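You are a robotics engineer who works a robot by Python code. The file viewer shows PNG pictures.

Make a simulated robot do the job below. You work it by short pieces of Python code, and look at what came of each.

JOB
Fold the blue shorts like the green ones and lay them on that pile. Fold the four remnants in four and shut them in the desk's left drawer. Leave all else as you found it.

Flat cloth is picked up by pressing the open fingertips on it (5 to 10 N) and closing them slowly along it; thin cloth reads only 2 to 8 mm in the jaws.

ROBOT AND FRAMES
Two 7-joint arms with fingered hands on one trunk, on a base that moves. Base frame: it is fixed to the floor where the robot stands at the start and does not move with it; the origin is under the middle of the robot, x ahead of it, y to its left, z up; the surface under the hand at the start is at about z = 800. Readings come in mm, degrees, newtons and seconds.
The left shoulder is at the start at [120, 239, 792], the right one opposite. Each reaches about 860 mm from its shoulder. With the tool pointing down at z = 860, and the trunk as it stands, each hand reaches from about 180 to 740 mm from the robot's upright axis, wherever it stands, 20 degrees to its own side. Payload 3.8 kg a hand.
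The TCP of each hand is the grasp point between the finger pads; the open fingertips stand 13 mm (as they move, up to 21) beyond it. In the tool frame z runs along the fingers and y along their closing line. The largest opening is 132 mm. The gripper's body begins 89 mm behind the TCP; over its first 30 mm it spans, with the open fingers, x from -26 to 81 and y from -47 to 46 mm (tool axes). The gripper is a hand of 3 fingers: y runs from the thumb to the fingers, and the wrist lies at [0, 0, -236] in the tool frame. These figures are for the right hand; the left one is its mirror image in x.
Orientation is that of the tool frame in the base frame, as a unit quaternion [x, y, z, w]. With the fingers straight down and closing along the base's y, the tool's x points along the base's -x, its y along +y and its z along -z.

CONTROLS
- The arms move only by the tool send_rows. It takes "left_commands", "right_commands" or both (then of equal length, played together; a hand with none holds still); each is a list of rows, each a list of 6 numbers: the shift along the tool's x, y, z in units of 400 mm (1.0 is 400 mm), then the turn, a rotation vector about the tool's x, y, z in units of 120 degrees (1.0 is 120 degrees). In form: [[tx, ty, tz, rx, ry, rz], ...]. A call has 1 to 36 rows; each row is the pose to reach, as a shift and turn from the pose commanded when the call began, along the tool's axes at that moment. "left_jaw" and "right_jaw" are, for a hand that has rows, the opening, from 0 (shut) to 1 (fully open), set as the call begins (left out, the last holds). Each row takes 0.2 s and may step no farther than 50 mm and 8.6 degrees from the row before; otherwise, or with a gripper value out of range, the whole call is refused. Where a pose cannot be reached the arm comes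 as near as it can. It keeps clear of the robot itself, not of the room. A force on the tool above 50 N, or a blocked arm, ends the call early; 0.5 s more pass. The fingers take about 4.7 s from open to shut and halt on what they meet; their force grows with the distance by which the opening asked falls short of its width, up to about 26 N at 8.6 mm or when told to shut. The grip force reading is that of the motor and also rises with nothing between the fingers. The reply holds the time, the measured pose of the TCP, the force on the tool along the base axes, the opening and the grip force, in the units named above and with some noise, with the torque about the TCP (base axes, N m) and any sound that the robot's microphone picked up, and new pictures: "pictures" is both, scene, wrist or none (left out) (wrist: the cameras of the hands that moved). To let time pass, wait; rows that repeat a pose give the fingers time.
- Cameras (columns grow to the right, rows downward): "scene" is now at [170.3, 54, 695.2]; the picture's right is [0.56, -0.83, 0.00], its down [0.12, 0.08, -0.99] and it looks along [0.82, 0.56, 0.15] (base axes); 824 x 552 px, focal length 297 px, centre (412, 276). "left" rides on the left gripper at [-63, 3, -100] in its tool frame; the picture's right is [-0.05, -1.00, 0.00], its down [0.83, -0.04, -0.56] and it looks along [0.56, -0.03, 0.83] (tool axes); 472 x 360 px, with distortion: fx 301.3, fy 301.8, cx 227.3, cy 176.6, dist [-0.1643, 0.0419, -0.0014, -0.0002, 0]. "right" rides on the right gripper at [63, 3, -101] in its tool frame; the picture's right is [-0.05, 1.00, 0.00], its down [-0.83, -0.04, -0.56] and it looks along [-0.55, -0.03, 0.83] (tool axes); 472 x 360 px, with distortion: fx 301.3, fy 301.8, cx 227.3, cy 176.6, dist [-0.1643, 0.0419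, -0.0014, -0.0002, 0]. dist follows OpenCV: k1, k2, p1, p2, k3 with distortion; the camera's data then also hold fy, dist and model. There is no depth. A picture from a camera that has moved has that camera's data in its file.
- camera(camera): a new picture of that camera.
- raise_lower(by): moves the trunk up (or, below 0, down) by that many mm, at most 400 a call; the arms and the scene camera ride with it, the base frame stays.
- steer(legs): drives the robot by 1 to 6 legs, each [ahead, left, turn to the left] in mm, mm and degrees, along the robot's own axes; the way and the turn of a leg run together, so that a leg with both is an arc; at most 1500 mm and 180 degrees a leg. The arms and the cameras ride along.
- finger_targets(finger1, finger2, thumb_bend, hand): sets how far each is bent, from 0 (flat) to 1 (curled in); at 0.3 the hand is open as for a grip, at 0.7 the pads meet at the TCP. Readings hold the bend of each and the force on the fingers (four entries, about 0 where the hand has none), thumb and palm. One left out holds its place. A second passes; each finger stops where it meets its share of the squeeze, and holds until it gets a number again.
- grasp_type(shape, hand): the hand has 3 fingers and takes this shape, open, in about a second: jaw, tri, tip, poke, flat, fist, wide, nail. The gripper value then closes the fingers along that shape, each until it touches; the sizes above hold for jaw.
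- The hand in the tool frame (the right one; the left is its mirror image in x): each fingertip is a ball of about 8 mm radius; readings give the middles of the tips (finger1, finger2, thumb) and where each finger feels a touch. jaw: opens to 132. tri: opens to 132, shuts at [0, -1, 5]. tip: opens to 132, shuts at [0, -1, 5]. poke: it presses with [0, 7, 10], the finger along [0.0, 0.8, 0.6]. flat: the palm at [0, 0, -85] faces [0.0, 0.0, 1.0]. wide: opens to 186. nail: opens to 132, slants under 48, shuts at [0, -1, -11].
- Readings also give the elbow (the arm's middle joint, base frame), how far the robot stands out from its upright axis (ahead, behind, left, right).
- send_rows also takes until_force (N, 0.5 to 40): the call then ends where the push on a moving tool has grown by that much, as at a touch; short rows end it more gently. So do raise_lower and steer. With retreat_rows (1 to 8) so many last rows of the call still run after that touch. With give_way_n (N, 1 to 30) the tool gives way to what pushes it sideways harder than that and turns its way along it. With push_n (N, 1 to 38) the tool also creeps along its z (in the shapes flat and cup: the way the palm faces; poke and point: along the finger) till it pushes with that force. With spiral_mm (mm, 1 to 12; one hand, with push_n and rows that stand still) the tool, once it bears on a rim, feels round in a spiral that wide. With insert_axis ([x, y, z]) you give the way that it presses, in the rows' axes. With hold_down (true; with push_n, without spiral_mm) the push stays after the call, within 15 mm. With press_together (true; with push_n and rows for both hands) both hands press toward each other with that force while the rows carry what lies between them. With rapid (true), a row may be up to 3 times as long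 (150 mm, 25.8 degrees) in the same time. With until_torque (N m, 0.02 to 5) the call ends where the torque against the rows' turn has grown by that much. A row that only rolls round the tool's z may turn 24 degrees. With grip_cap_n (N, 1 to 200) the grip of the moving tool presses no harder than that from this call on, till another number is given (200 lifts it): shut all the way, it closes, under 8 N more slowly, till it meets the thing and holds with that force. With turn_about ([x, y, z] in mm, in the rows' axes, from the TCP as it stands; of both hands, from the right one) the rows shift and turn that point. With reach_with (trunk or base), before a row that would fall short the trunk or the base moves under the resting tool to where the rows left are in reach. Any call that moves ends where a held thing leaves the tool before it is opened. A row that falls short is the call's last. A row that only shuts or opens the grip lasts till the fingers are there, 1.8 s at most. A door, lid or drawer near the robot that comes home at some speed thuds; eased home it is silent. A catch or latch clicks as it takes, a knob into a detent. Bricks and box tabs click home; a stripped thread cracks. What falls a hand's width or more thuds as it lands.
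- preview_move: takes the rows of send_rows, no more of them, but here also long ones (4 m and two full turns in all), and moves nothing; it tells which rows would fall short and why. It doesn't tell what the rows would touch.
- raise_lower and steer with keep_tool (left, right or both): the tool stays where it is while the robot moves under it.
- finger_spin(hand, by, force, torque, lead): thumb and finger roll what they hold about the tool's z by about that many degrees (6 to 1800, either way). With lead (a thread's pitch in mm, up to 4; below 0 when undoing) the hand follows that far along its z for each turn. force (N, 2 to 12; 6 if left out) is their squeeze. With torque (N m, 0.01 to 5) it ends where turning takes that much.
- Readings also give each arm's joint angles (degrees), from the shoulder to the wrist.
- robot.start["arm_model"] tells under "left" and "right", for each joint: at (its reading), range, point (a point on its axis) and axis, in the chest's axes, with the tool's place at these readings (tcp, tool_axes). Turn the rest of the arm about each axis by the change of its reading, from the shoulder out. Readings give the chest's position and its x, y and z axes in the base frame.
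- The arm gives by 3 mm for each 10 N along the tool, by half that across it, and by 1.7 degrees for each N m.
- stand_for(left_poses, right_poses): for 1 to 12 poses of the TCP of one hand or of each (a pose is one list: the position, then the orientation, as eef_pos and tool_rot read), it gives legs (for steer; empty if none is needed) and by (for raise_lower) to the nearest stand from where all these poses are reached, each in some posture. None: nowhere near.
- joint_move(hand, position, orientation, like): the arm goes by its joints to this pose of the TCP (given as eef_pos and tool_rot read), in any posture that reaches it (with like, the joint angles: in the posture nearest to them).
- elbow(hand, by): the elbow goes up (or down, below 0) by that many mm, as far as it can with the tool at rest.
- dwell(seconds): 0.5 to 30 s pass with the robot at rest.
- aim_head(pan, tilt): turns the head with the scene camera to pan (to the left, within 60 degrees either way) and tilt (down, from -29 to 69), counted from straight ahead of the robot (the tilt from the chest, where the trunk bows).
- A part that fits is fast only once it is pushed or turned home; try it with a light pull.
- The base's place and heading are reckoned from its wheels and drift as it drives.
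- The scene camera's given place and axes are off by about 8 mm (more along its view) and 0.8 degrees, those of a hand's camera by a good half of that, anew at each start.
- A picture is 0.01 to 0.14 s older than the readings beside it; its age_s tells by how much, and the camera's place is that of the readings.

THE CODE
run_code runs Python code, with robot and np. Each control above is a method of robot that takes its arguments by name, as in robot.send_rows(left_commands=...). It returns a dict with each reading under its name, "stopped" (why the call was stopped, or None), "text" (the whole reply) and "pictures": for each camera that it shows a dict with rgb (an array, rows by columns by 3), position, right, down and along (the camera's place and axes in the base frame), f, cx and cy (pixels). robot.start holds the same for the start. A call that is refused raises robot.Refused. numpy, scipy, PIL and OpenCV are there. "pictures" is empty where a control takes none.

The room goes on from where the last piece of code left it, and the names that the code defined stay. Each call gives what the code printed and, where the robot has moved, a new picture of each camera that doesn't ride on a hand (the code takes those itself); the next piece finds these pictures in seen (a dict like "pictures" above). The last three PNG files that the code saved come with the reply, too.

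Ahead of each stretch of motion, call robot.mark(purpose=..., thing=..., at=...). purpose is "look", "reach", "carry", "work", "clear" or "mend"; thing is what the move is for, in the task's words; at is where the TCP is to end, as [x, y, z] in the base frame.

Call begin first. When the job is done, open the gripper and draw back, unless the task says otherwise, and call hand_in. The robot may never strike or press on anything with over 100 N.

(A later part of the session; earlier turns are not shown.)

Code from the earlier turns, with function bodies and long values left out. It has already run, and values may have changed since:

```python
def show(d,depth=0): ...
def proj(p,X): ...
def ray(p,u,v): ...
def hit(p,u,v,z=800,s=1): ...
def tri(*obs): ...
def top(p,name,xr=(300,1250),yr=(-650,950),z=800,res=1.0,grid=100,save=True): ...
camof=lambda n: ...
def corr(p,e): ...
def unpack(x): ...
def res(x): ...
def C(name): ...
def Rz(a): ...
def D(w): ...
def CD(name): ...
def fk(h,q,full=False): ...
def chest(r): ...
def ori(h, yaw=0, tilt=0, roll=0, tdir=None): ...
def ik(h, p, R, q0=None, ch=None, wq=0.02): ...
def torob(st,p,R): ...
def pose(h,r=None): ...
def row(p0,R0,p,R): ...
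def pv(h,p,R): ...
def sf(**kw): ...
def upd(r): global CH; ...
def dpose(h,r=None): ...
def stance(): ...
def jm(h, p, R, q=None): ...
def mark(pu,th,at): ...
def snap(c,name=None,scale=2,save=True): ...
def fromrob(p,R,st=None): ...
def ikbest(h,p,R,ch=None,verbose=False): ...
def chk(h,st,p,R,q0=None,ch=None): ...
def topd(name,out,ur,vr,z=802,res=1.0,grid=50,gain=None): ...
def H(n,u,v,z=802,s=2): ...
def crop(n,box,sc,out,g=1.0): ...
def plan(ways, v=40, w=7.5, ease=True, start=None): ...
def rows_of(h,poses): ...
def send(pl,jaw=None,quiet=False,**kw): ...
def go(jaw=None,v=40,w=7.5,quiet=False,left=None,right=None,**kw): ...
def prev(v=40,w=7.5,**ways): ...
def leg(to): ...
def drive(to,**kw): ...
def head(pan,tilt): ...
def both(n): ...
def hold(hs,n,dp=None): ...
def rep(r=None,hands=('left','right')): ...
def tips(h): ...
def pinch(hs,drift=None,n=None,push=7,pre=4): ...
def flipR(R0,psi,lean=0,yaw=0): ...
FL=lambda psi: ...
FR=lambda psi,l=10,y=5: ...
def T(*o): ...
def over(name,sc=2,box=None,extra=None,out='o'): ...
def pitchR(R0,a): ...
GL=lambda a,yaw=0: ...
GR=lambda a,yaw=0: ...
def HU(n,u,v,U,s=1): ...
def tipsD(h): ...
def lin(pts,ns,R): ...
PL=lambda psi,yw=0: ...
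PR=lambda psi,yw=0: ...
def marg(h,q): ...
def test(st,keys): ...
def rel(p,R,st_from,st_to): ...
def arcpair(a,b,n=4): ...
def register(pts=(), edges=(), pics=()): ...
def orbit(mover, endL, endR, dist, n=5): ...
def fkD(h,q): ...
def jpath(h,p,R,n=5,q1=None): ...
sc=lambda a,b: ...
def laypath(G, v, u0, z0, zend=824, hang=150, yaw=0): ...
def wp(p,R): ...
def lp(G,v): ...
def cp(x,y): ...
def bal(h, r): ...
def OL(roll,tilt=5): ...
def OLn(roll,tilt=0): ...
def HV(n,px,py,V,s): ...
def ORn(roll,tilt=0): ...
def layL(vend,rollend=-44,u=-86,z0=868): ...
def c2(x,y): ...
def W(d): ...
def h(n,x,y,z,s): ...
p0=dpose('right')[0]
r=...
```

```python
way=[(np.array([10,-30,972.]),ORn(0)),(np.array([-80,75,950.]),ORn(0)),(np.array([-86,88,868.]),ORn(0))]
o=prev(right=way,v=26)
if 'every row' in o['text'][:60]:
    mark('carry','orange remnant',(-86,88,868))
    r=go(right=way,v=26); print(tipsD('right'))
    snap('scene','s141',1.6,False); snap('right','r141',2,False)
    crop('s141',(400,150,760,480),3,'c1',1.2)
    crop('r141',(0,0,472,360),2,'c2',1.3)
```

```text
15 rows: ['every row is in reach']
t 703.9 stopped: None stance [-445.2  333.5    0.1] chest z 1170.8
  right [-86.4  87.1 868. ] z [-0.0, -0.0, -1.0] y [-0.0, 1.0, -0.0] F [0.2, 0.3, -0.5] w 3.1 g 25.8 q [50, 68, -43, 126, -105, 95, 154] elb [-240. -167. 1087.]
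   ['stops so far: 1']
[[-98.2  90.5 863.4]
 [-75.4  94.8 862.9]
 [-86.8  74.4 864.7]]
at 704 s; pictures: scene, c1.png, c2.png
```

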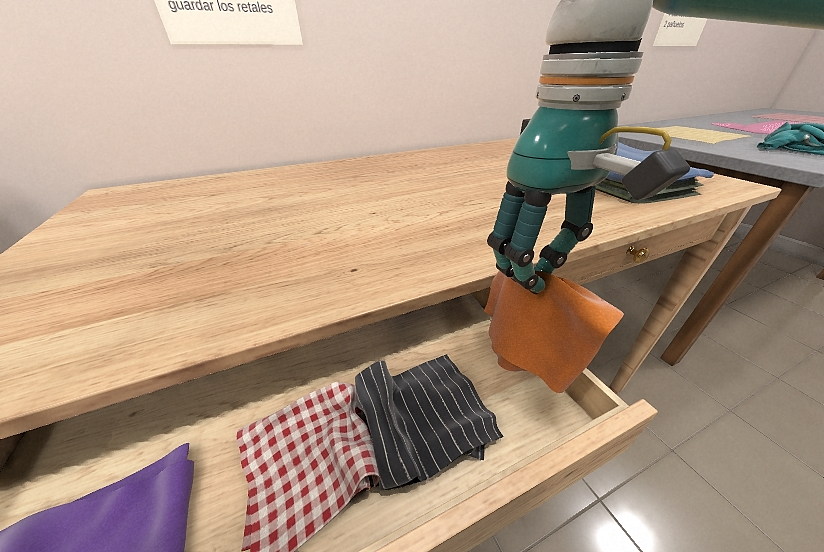

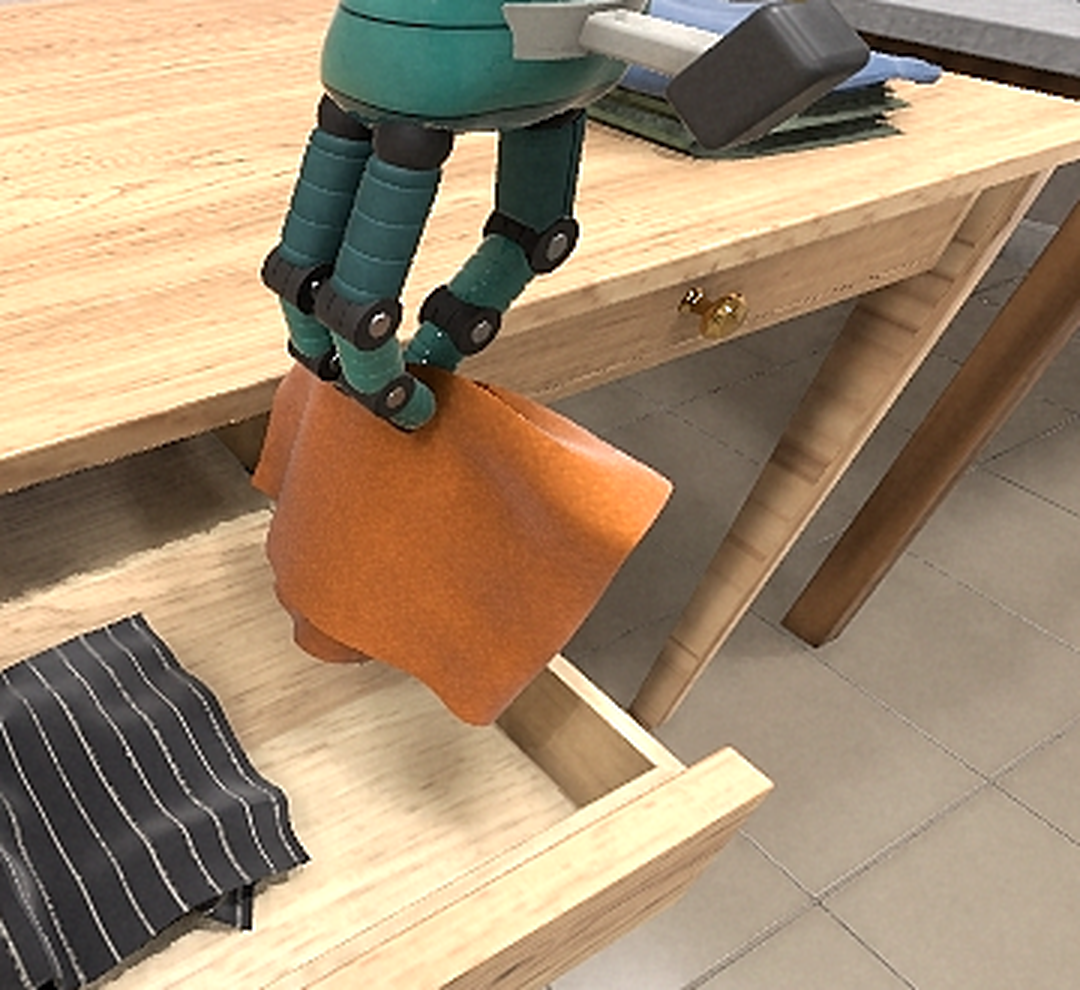

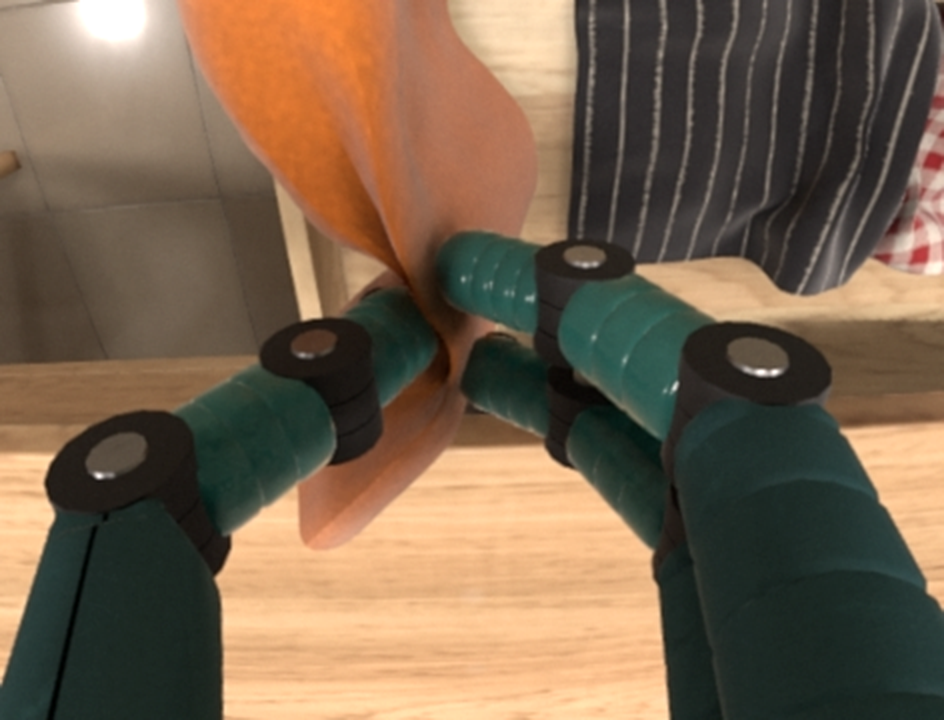

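```python
way=[(np.array([-86,68,838.]),ORn(0)),(np.array([-86,84,815.]),ORn(4)),(np.array([-86,118,790.]),ORn(13)),(np.array([-86,150,762.]),ORn(23)),(np.array([-86,172,734.]),ORn(31))]
o=prev(right=way,v=14)
if 'every row' in o['text'][:60]:
    mark('carry','orange remnant',(-86,172,734))
    r=go(right=way,v=14)
    print(tipsD('right'))
    snap('scene','s142',1.6,False); snap('right','r142',2,False)
    crop('s142',(340,250,680,520),3.2,'c1',1.2)
    crop('r142',(0,0,472,360),2,'c2',1.3)
    topd('s142','t1',(-200,60),(0,320),z=705,res=0.3)
```

```text
15 rows: ['every row is in reach']
t 707.8 stopped: None stance [-445.2  333.5    0.1] chest z 1170.7
  right [-85.4 172.1 734.1] z [0.01, -0.51, -0.86] y [0.01, 0.86, -0.51] F [-0.2, -0.2, -0.3] w 3.1 g 26.0 q [59, 30, -72, 99, -133, 115, 169] elb [-164.    7.  982.]
   ['stops so far: 1']
[[-97.4 174.1 727.8]
 [-73.1 174.1 726.9]
 [-85.8 159.5 737.8]]
at 708 s; pictures: scene, c1.png, c2.png, t1.png
```

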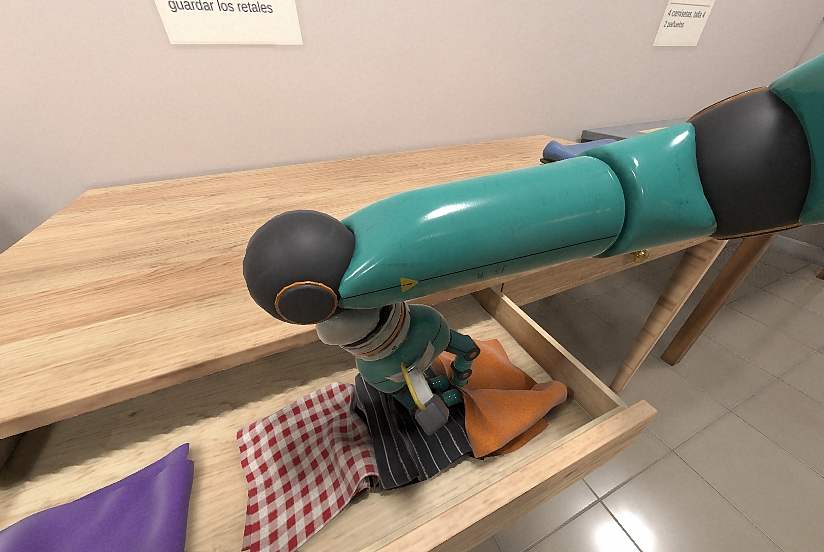

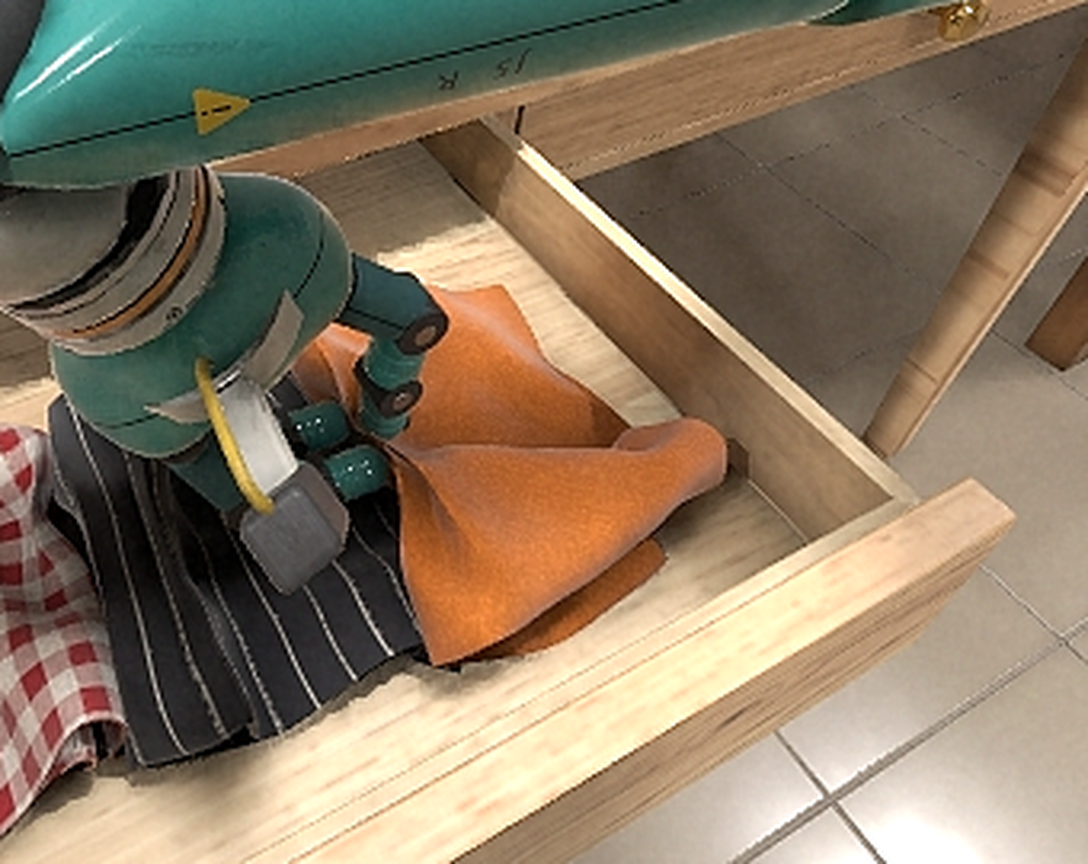

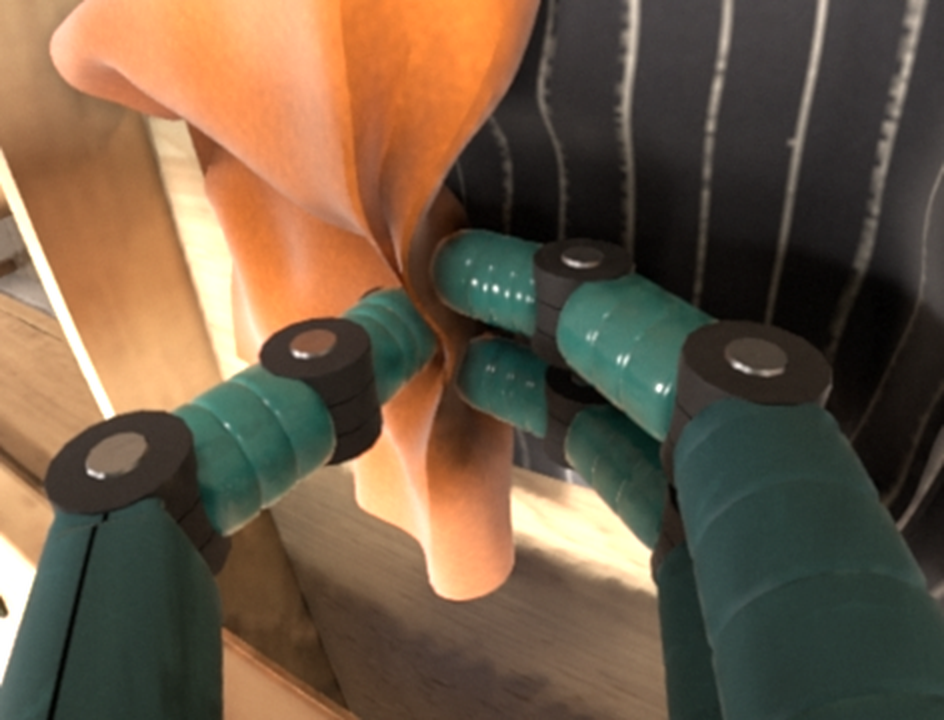

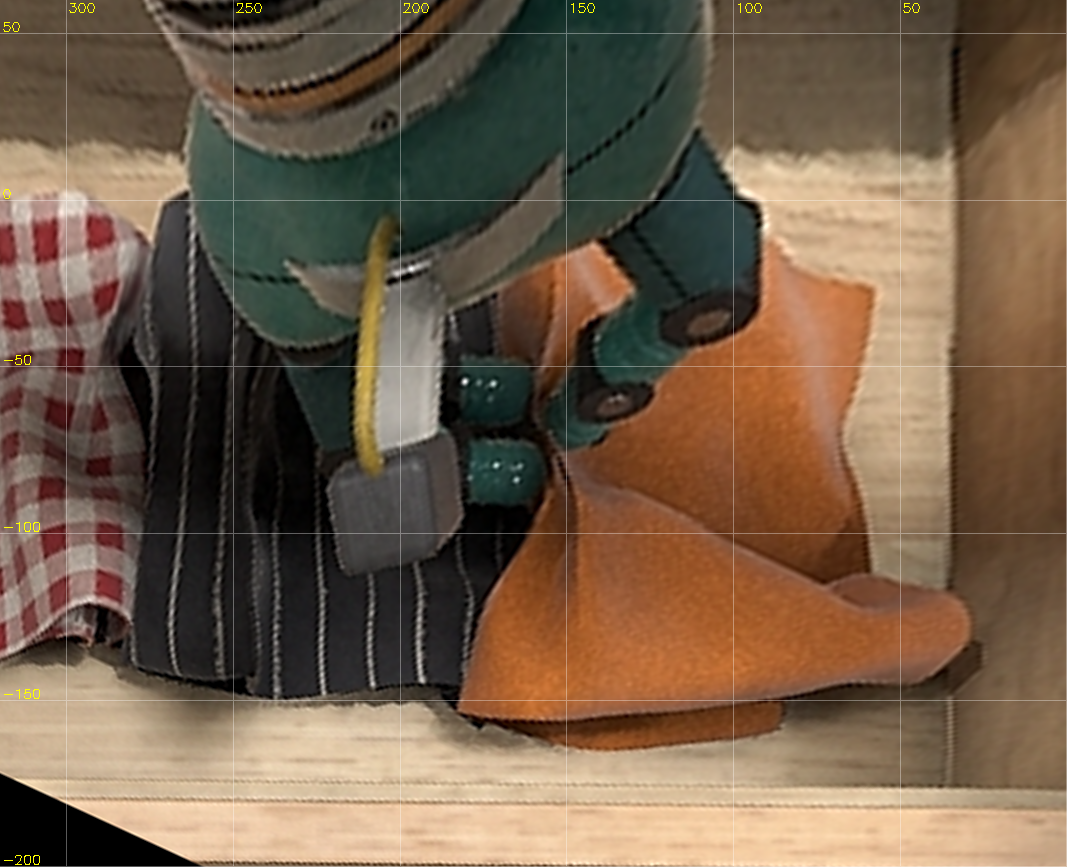

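```python
mark('clear','orange remnant',(-80,170,835))
r=send({'right':lin([dpose('right')[0],[-86,172,739]],[5],ORn(31))},jaw=dict(right=24),quiet=True)
way=[(np.array([-86,186,760.]),ORn(24)),(np.array([-84,182,795.]),ORn(10)),(np.array([-82,150,835.]),ORn(0))]
o=prev(right=way,v=14,w=5)
r=go(right=way,v=14,w=5)
snap('scene','s143',1.6,False); snap('right','r143',2,False)
crop('s143',(340,250,680,520),3.2,'c1',1.2)
crop('r143',(0,0,472,360),2,'c2',1.3)
topd('s143','t1',(-200,60),(0,320),z=705,res=0.3)
```

```text
10 rows: ['every row is in reach']
t 711.5 stopped: None stance [-445.2  333.5    0.1] chest z 1170.7
  right [-81.8 149.9 835.4] z [-0.0, -0.0, -1.0] y [-0.0, 1.0, -0.0] F [-0.1, 0.4, -0.7] w 24.8 g 0.1 q [51, 53, -46, 122, -113, 100, 160] elb [-209. -117. 1032.]
   ['stops so far: 1']
at 711 s; pictures: scene, c1.png, c2.png, t1.png
```

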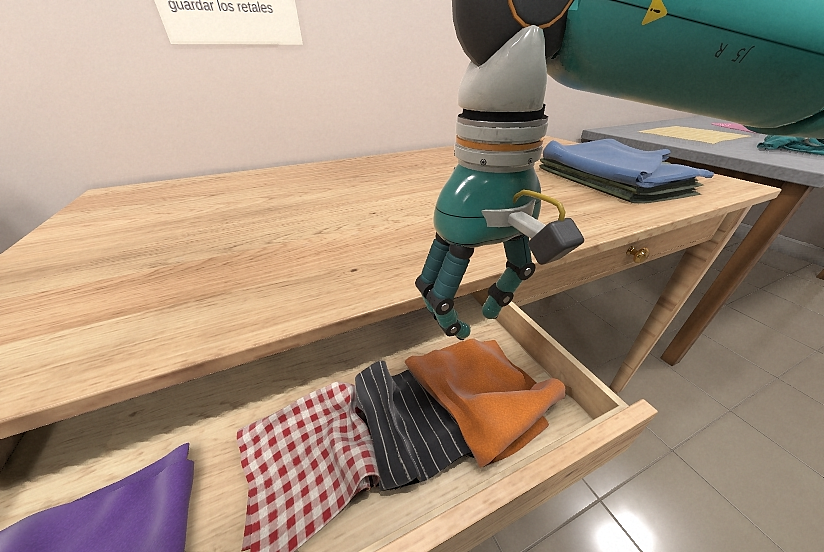

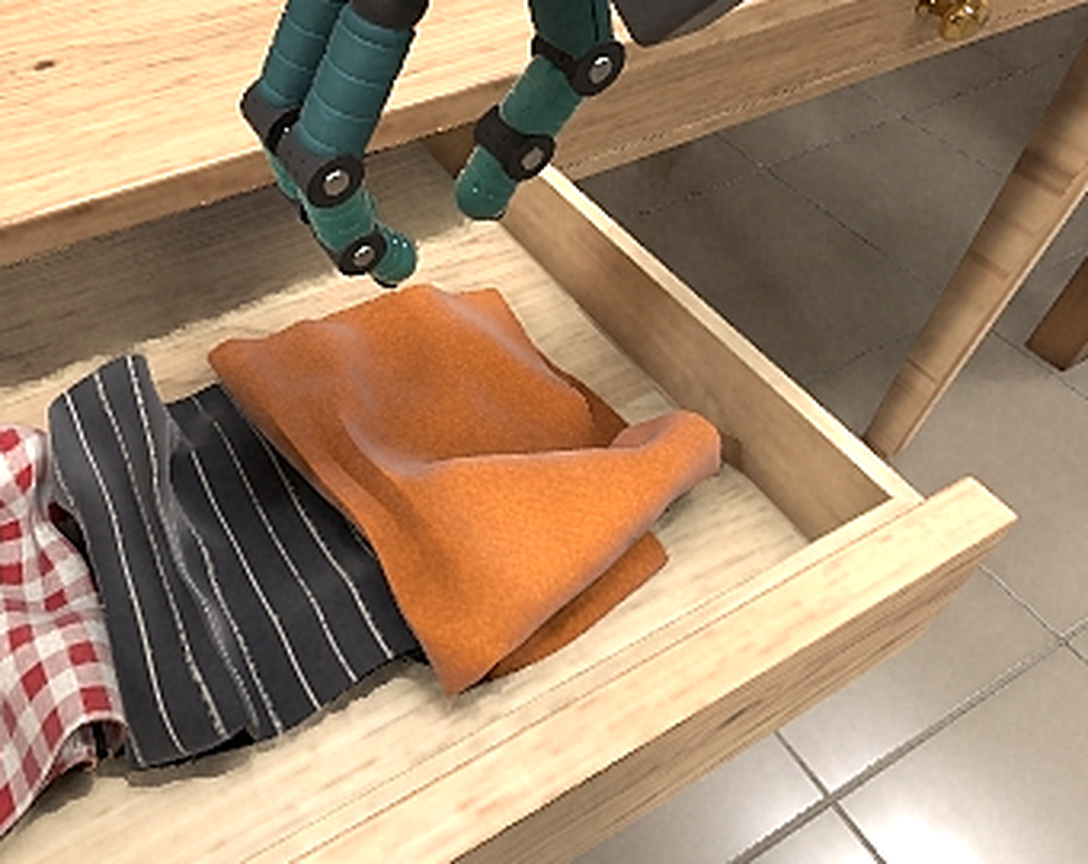

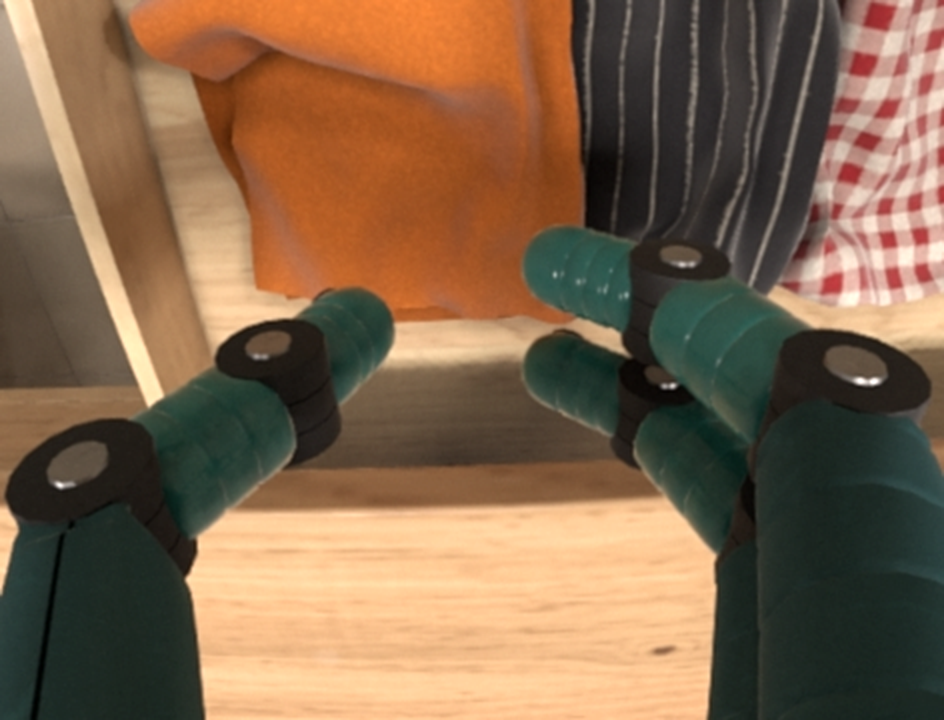

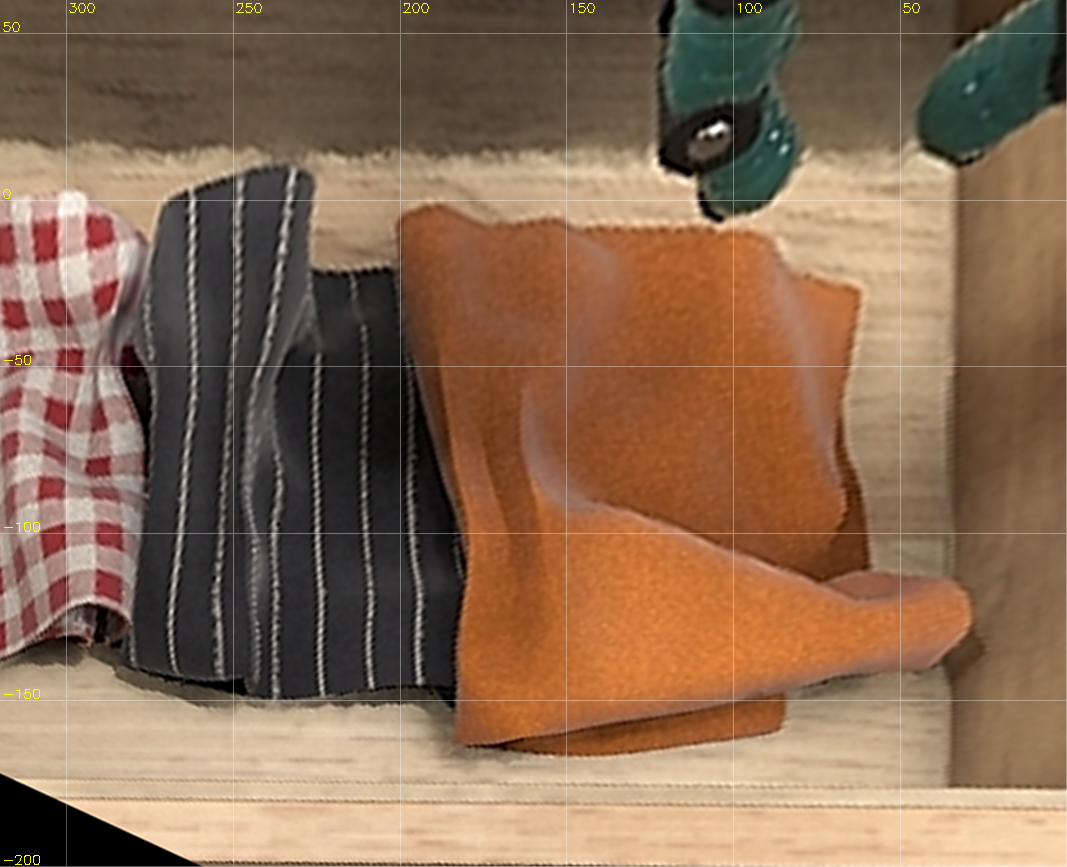

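```python
def tri2(n1,x1,y1,n2,x2,y2):
    A=np.zeros((3,3));b=np.zeros(3);L=[]
    for n,x,y in((n1,x1,y1),(n2,x2,y2)):
        q=CD(n); d=ray(q,x,y); d=d/np.linalg.norm(d); Pm=np.eye(3)-np.outer(d,d); A+=Pm; b+=Pm@q['position']; L.append((Pm,q['position']))
    p=np.linalg.solve(A,b); return np.round(p),round(float(np.linalg.norm(L[0][0]@(p-L[0][1]))),1)
print('tip',tri2('s143',340+715/3.2,250+432/3.2,'r143',132/2,22/2))
print('lobe',tri2('s143',340+625/3.2,250+432/3.2,'r143',222/2,80/2))
print('ridge start',tri2('s143',340+420/3.2,250+468/3.2,'r143',455/2,100/2))
print('far corner',tri2('s143',340+497/3.2,250+288/3.2,'r143',257/2,288/2))
print('grey hump',tri2('s143',340+135/3.2,250+356/3.2,'s133',340+470/3.2,300+225/3.2), tri2('s133',340+465/3.2,300+224/3.2,'r133',455/2,328/2))
```

```text
tip (array([-142.,   57.,  739.]), 0.9)
lobe (array([-120.,   74.,  721.]), 0.0)
ridge start (array([-105.,  155.,  727.]), 3.2)
far corner (array([-35.,  67., 714.]), 1.1)
grey hump (array([100., 205., 583.]), 3.0) (array([  6., 239., 698.]), 3.6)
at 711 s; pictures: none, as the robot has not moved
```

```python
way=[(np.array([-80,100,775.]),ORn(0)),(np.array([-82,90,729.]),ORn(0))]
way2=[(np.array([-136,88,727.]),ORn(0))]
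o=prev(right=way+way2+[(np.array([-136,92,790.]),ORn(0))],v=14)
if 'every row' in o['text'][:60]:
    mark('mend','orange remnant',(-136,88,727))
    r=go(right=way,jaw=dict(right=6),v=18,quiet=True)
    r=go(right=way2,v=9); print(tipsD('right'))
    snap('scene','s144',1.6,False); snap('right','r144',2,False)
    crop('s144',(340,250,680,520),3.2,'c1',1.2)
    crop('r144',(0,0,472,360),2,'c2',1.3)
```

```text
19 rows: ['every row is in reach']
t 715.2 stopped: None stance [-445.2  333.5    0.1] chest z 1171.6
  right [-135.8   87.9  727. ] z [-0.0, 0.01, -1.0] y [0.0, 1.0, 0.01] F [0.1, 0.6, -0.5] w 5.8 g 0.1 q [33, 61, -51, 123, -127, 84, 152] elb [-293. -162. 1013.]
   ['stops so far: 1']
[[-147.7   98.8  721.8]
 [-124.1   99.7  721.5]
 [-136.3   75.5  723.1]]
at 715 s; pictures: scene, c1.png, c2.png
```

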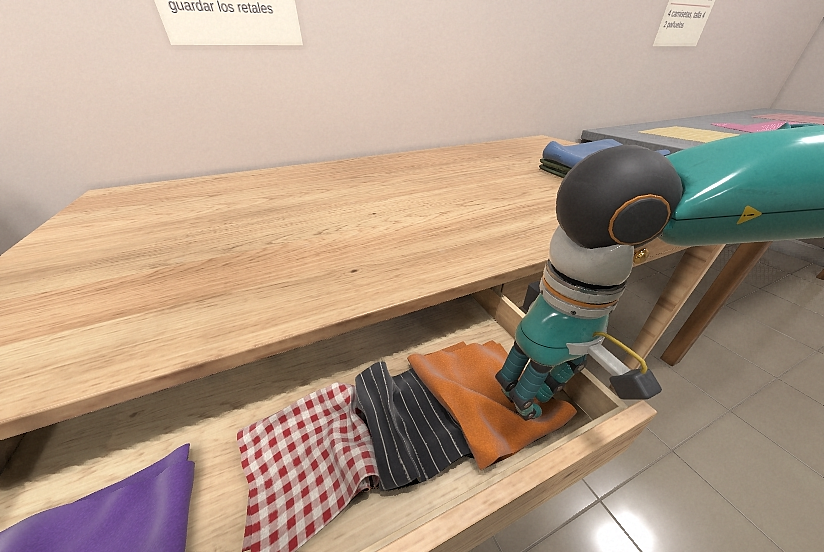

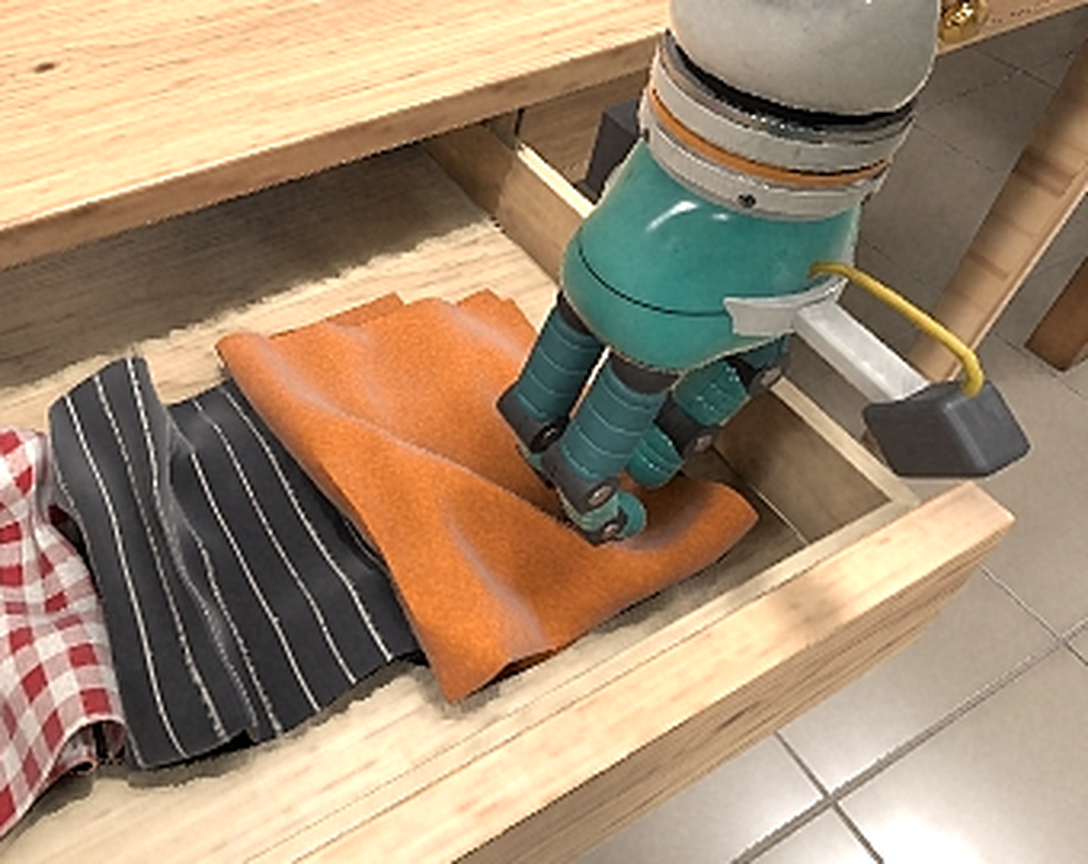

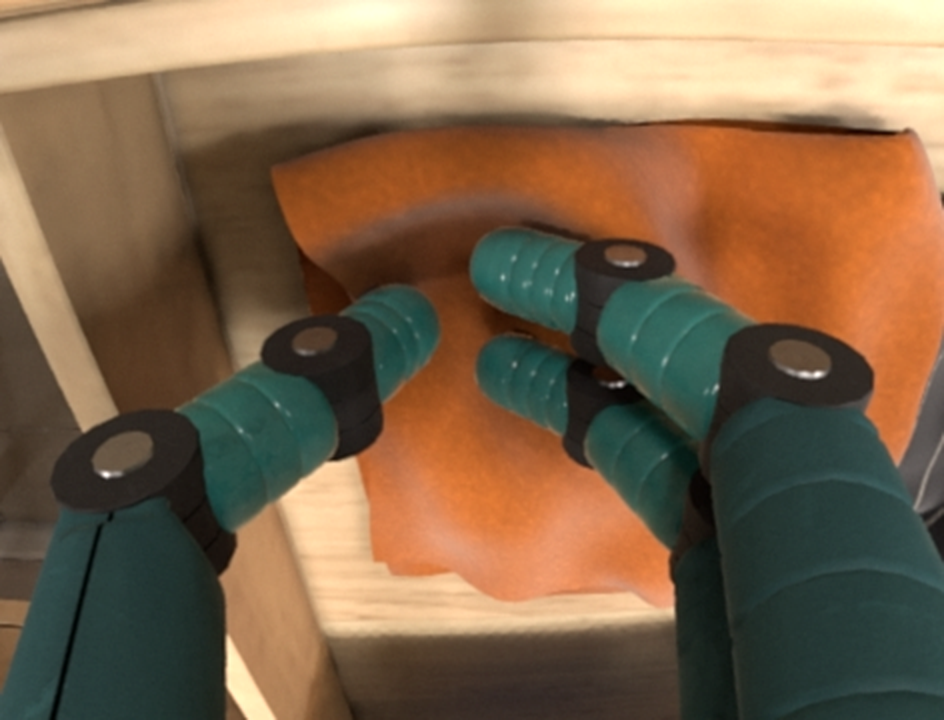

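```python
way=[(np.array([-137,90,765.]),ORn(0)),(np.array([-125,95,860.]),ORn(0))]
mark('clear','orange remnant',(-125,95,860))
r=go(right=way,v=22)
head(0,42)
snap('scene','s145',1.6,True); snap('right','r145',2,False)
crop('r145',(0,0,472,360),2,'c2',1.3)
topd('s145','t1',(-200,60),(0,680),z=708,res=0.5)
```

```text
t 717.5 stopped: None stance [-445.2  333.5    0.1] chest z 1170.7
  right [-125.2   95.8  860.4] z [0.0, -0.01, -1.0] y [-0.0, 1.0, -0.01] F [0.1, 0.2, -0.9] w 5.8 g 0.0 q [45, 67, -40, 134, -108, 98, 160] elb [-255. -171. 1069.]
   ['stops so far: 1']
at 719 s; pictures: scene, s145.png, c2.png, t1.png
```

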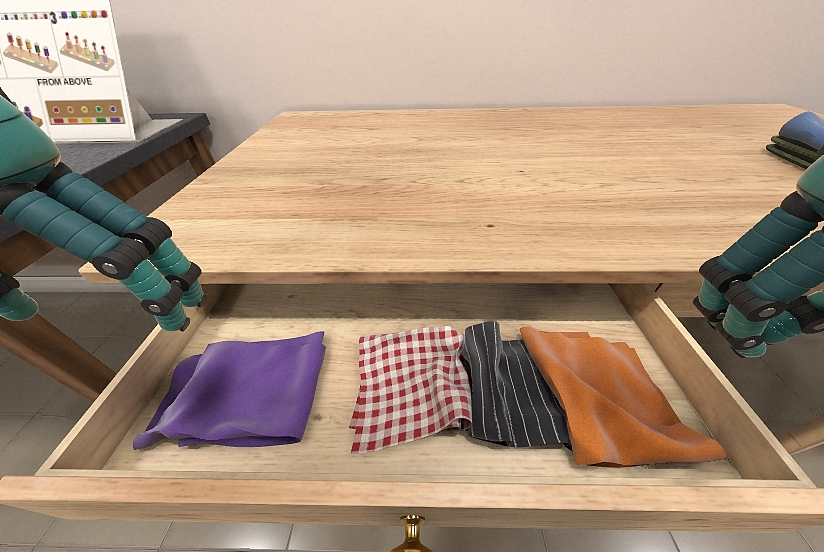

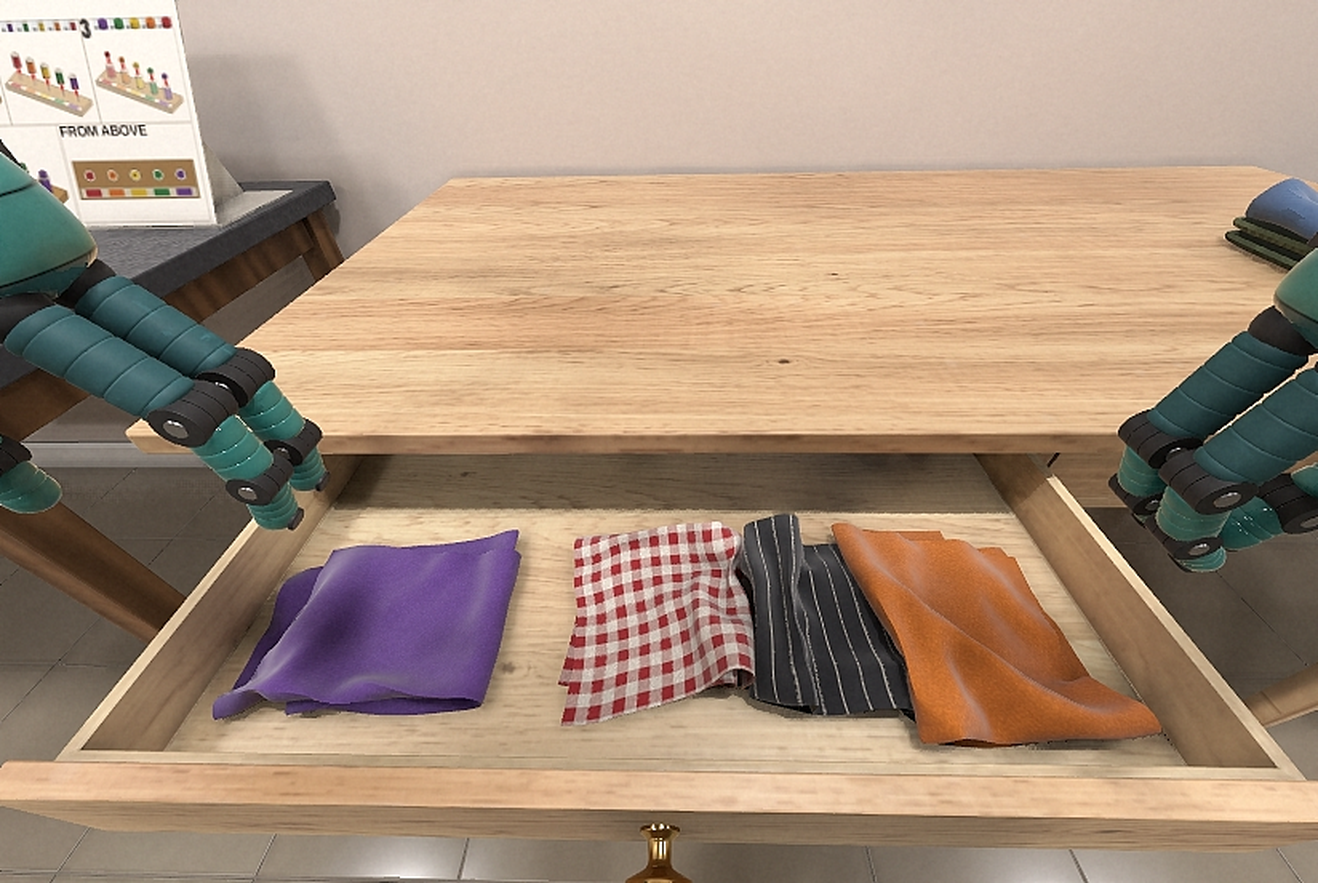

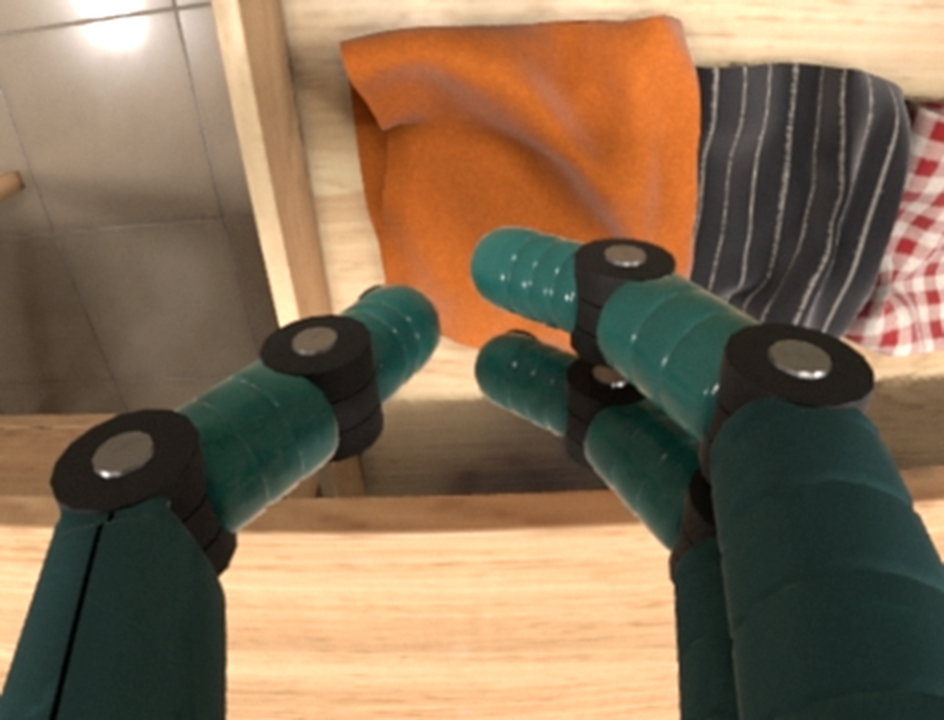

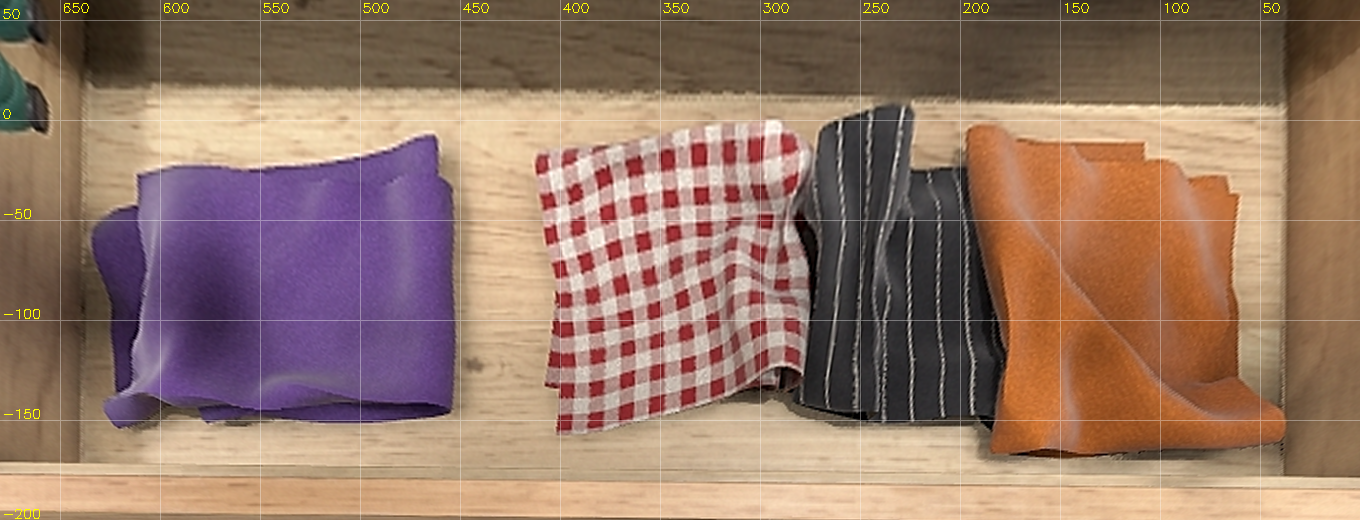

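```python
crop('s145',(500,305,750,485),5,'c1',1.2)
topd('r145','t2',(-200,40),(20,260),z=706,res=0.25)
topd('s145','t1',(-200,40),(20,260),z=706,res=0.25)
```

```text
at 719 s; pictures: c1.png, t2.png, t1.png
```

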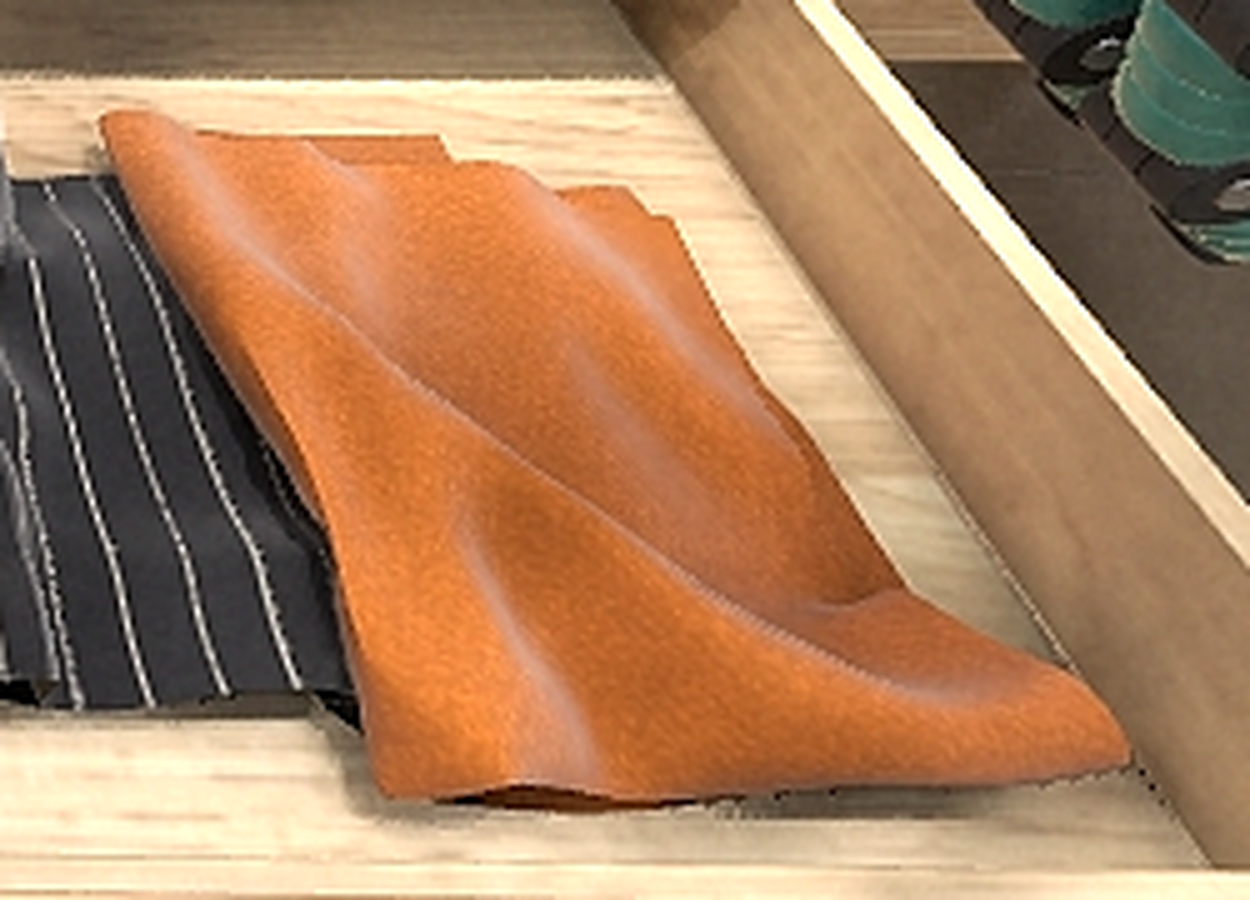

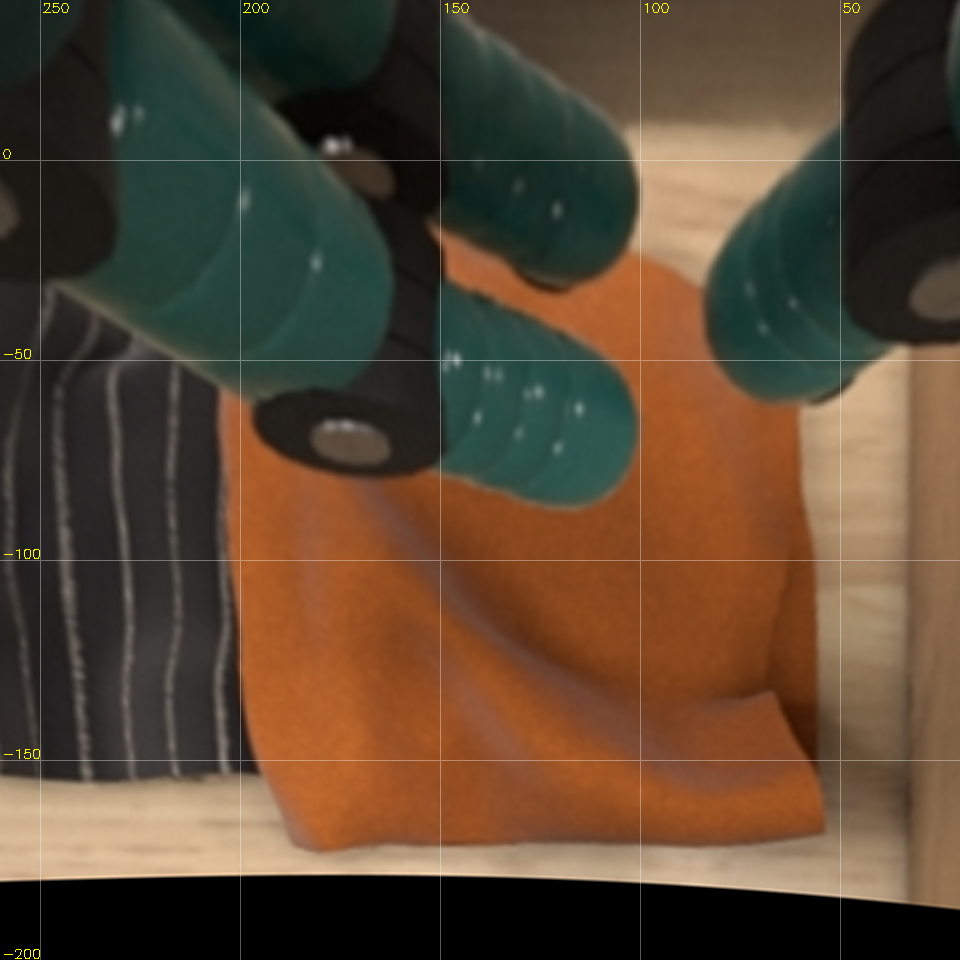

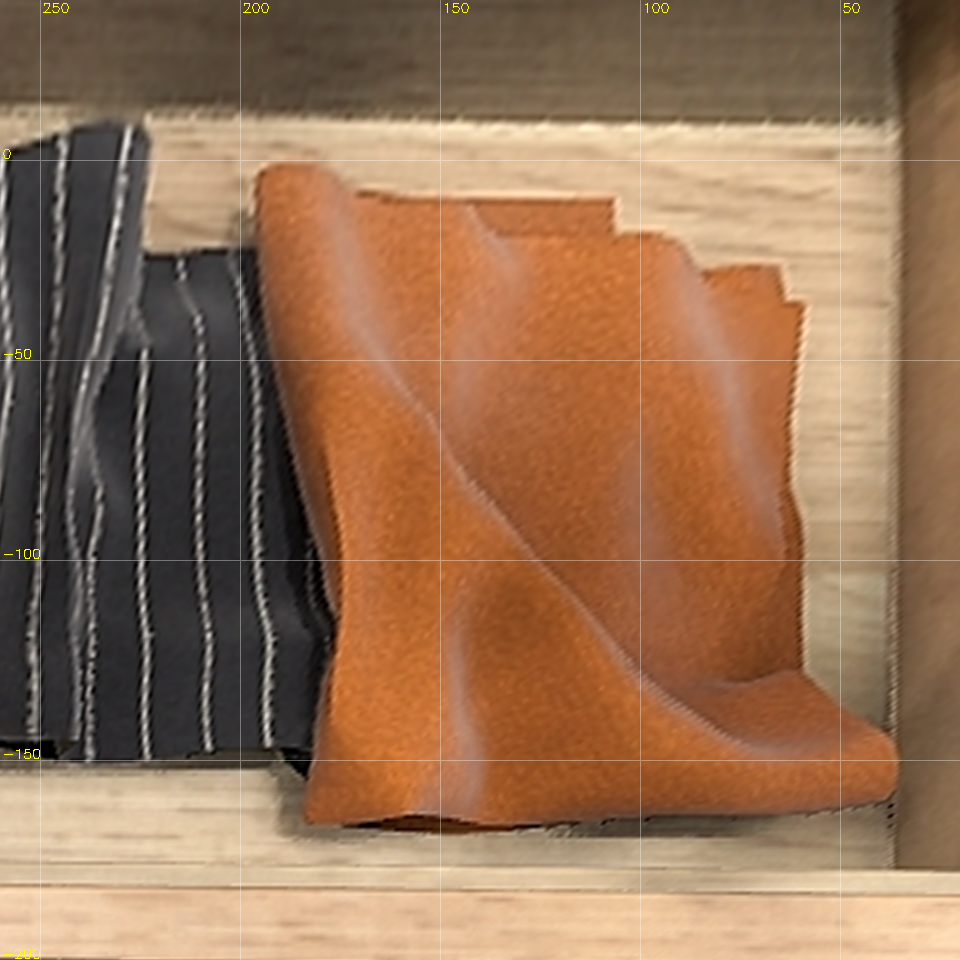

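```python
O270=ori('right',270)
way=[(np.array([-100,85,835.]),ori('right',235)),(np.array([-85,76,775.]),O270)]
o=prev(right=way+[(np.array([-85,74,711.]),O270),(np.array([-85,150,790.]),O270),(np.array([-85,112,720.]),O270)],v=25)
if 'every row' in o['text'][:60]:
    mark('mend','orange remnant',(-85,74,712))
    r=go(right=way,jaw=dict(right=38),v=25); print(tipsD('right'))
    snap('scene','s146',1.6,False); snap('right','r146',2,False)
    crop('r146',(0,0,472,360),2,'c2',1.3)
    topd('r146','t2',(-200,40),(20,260),z=703,res=0.25)
```

```text
24 rows: ['every row is in reach']
t 721.7 stopped: None stance [-445.2  333.5    0.1] chest z 1170.7
  right [-85.   75.5 774.5] z [-0.0, 0.0, -1.0] y [-1.0, -0.0, 0.0] F [0.0, 0.4, -0.3] w 37.1 g 0.2 q [46, 66, -54, 119, -115, 82, 60] elb [-253. -166. 1064.]
   ['stops so far: 1']
[[-111.5   63.1  769.2]
 [-111.8   87.4  770.3]
 [ -57.2   75.1  769.7]]
at 722 s; pictures: scene, c2.png, t2.png
```

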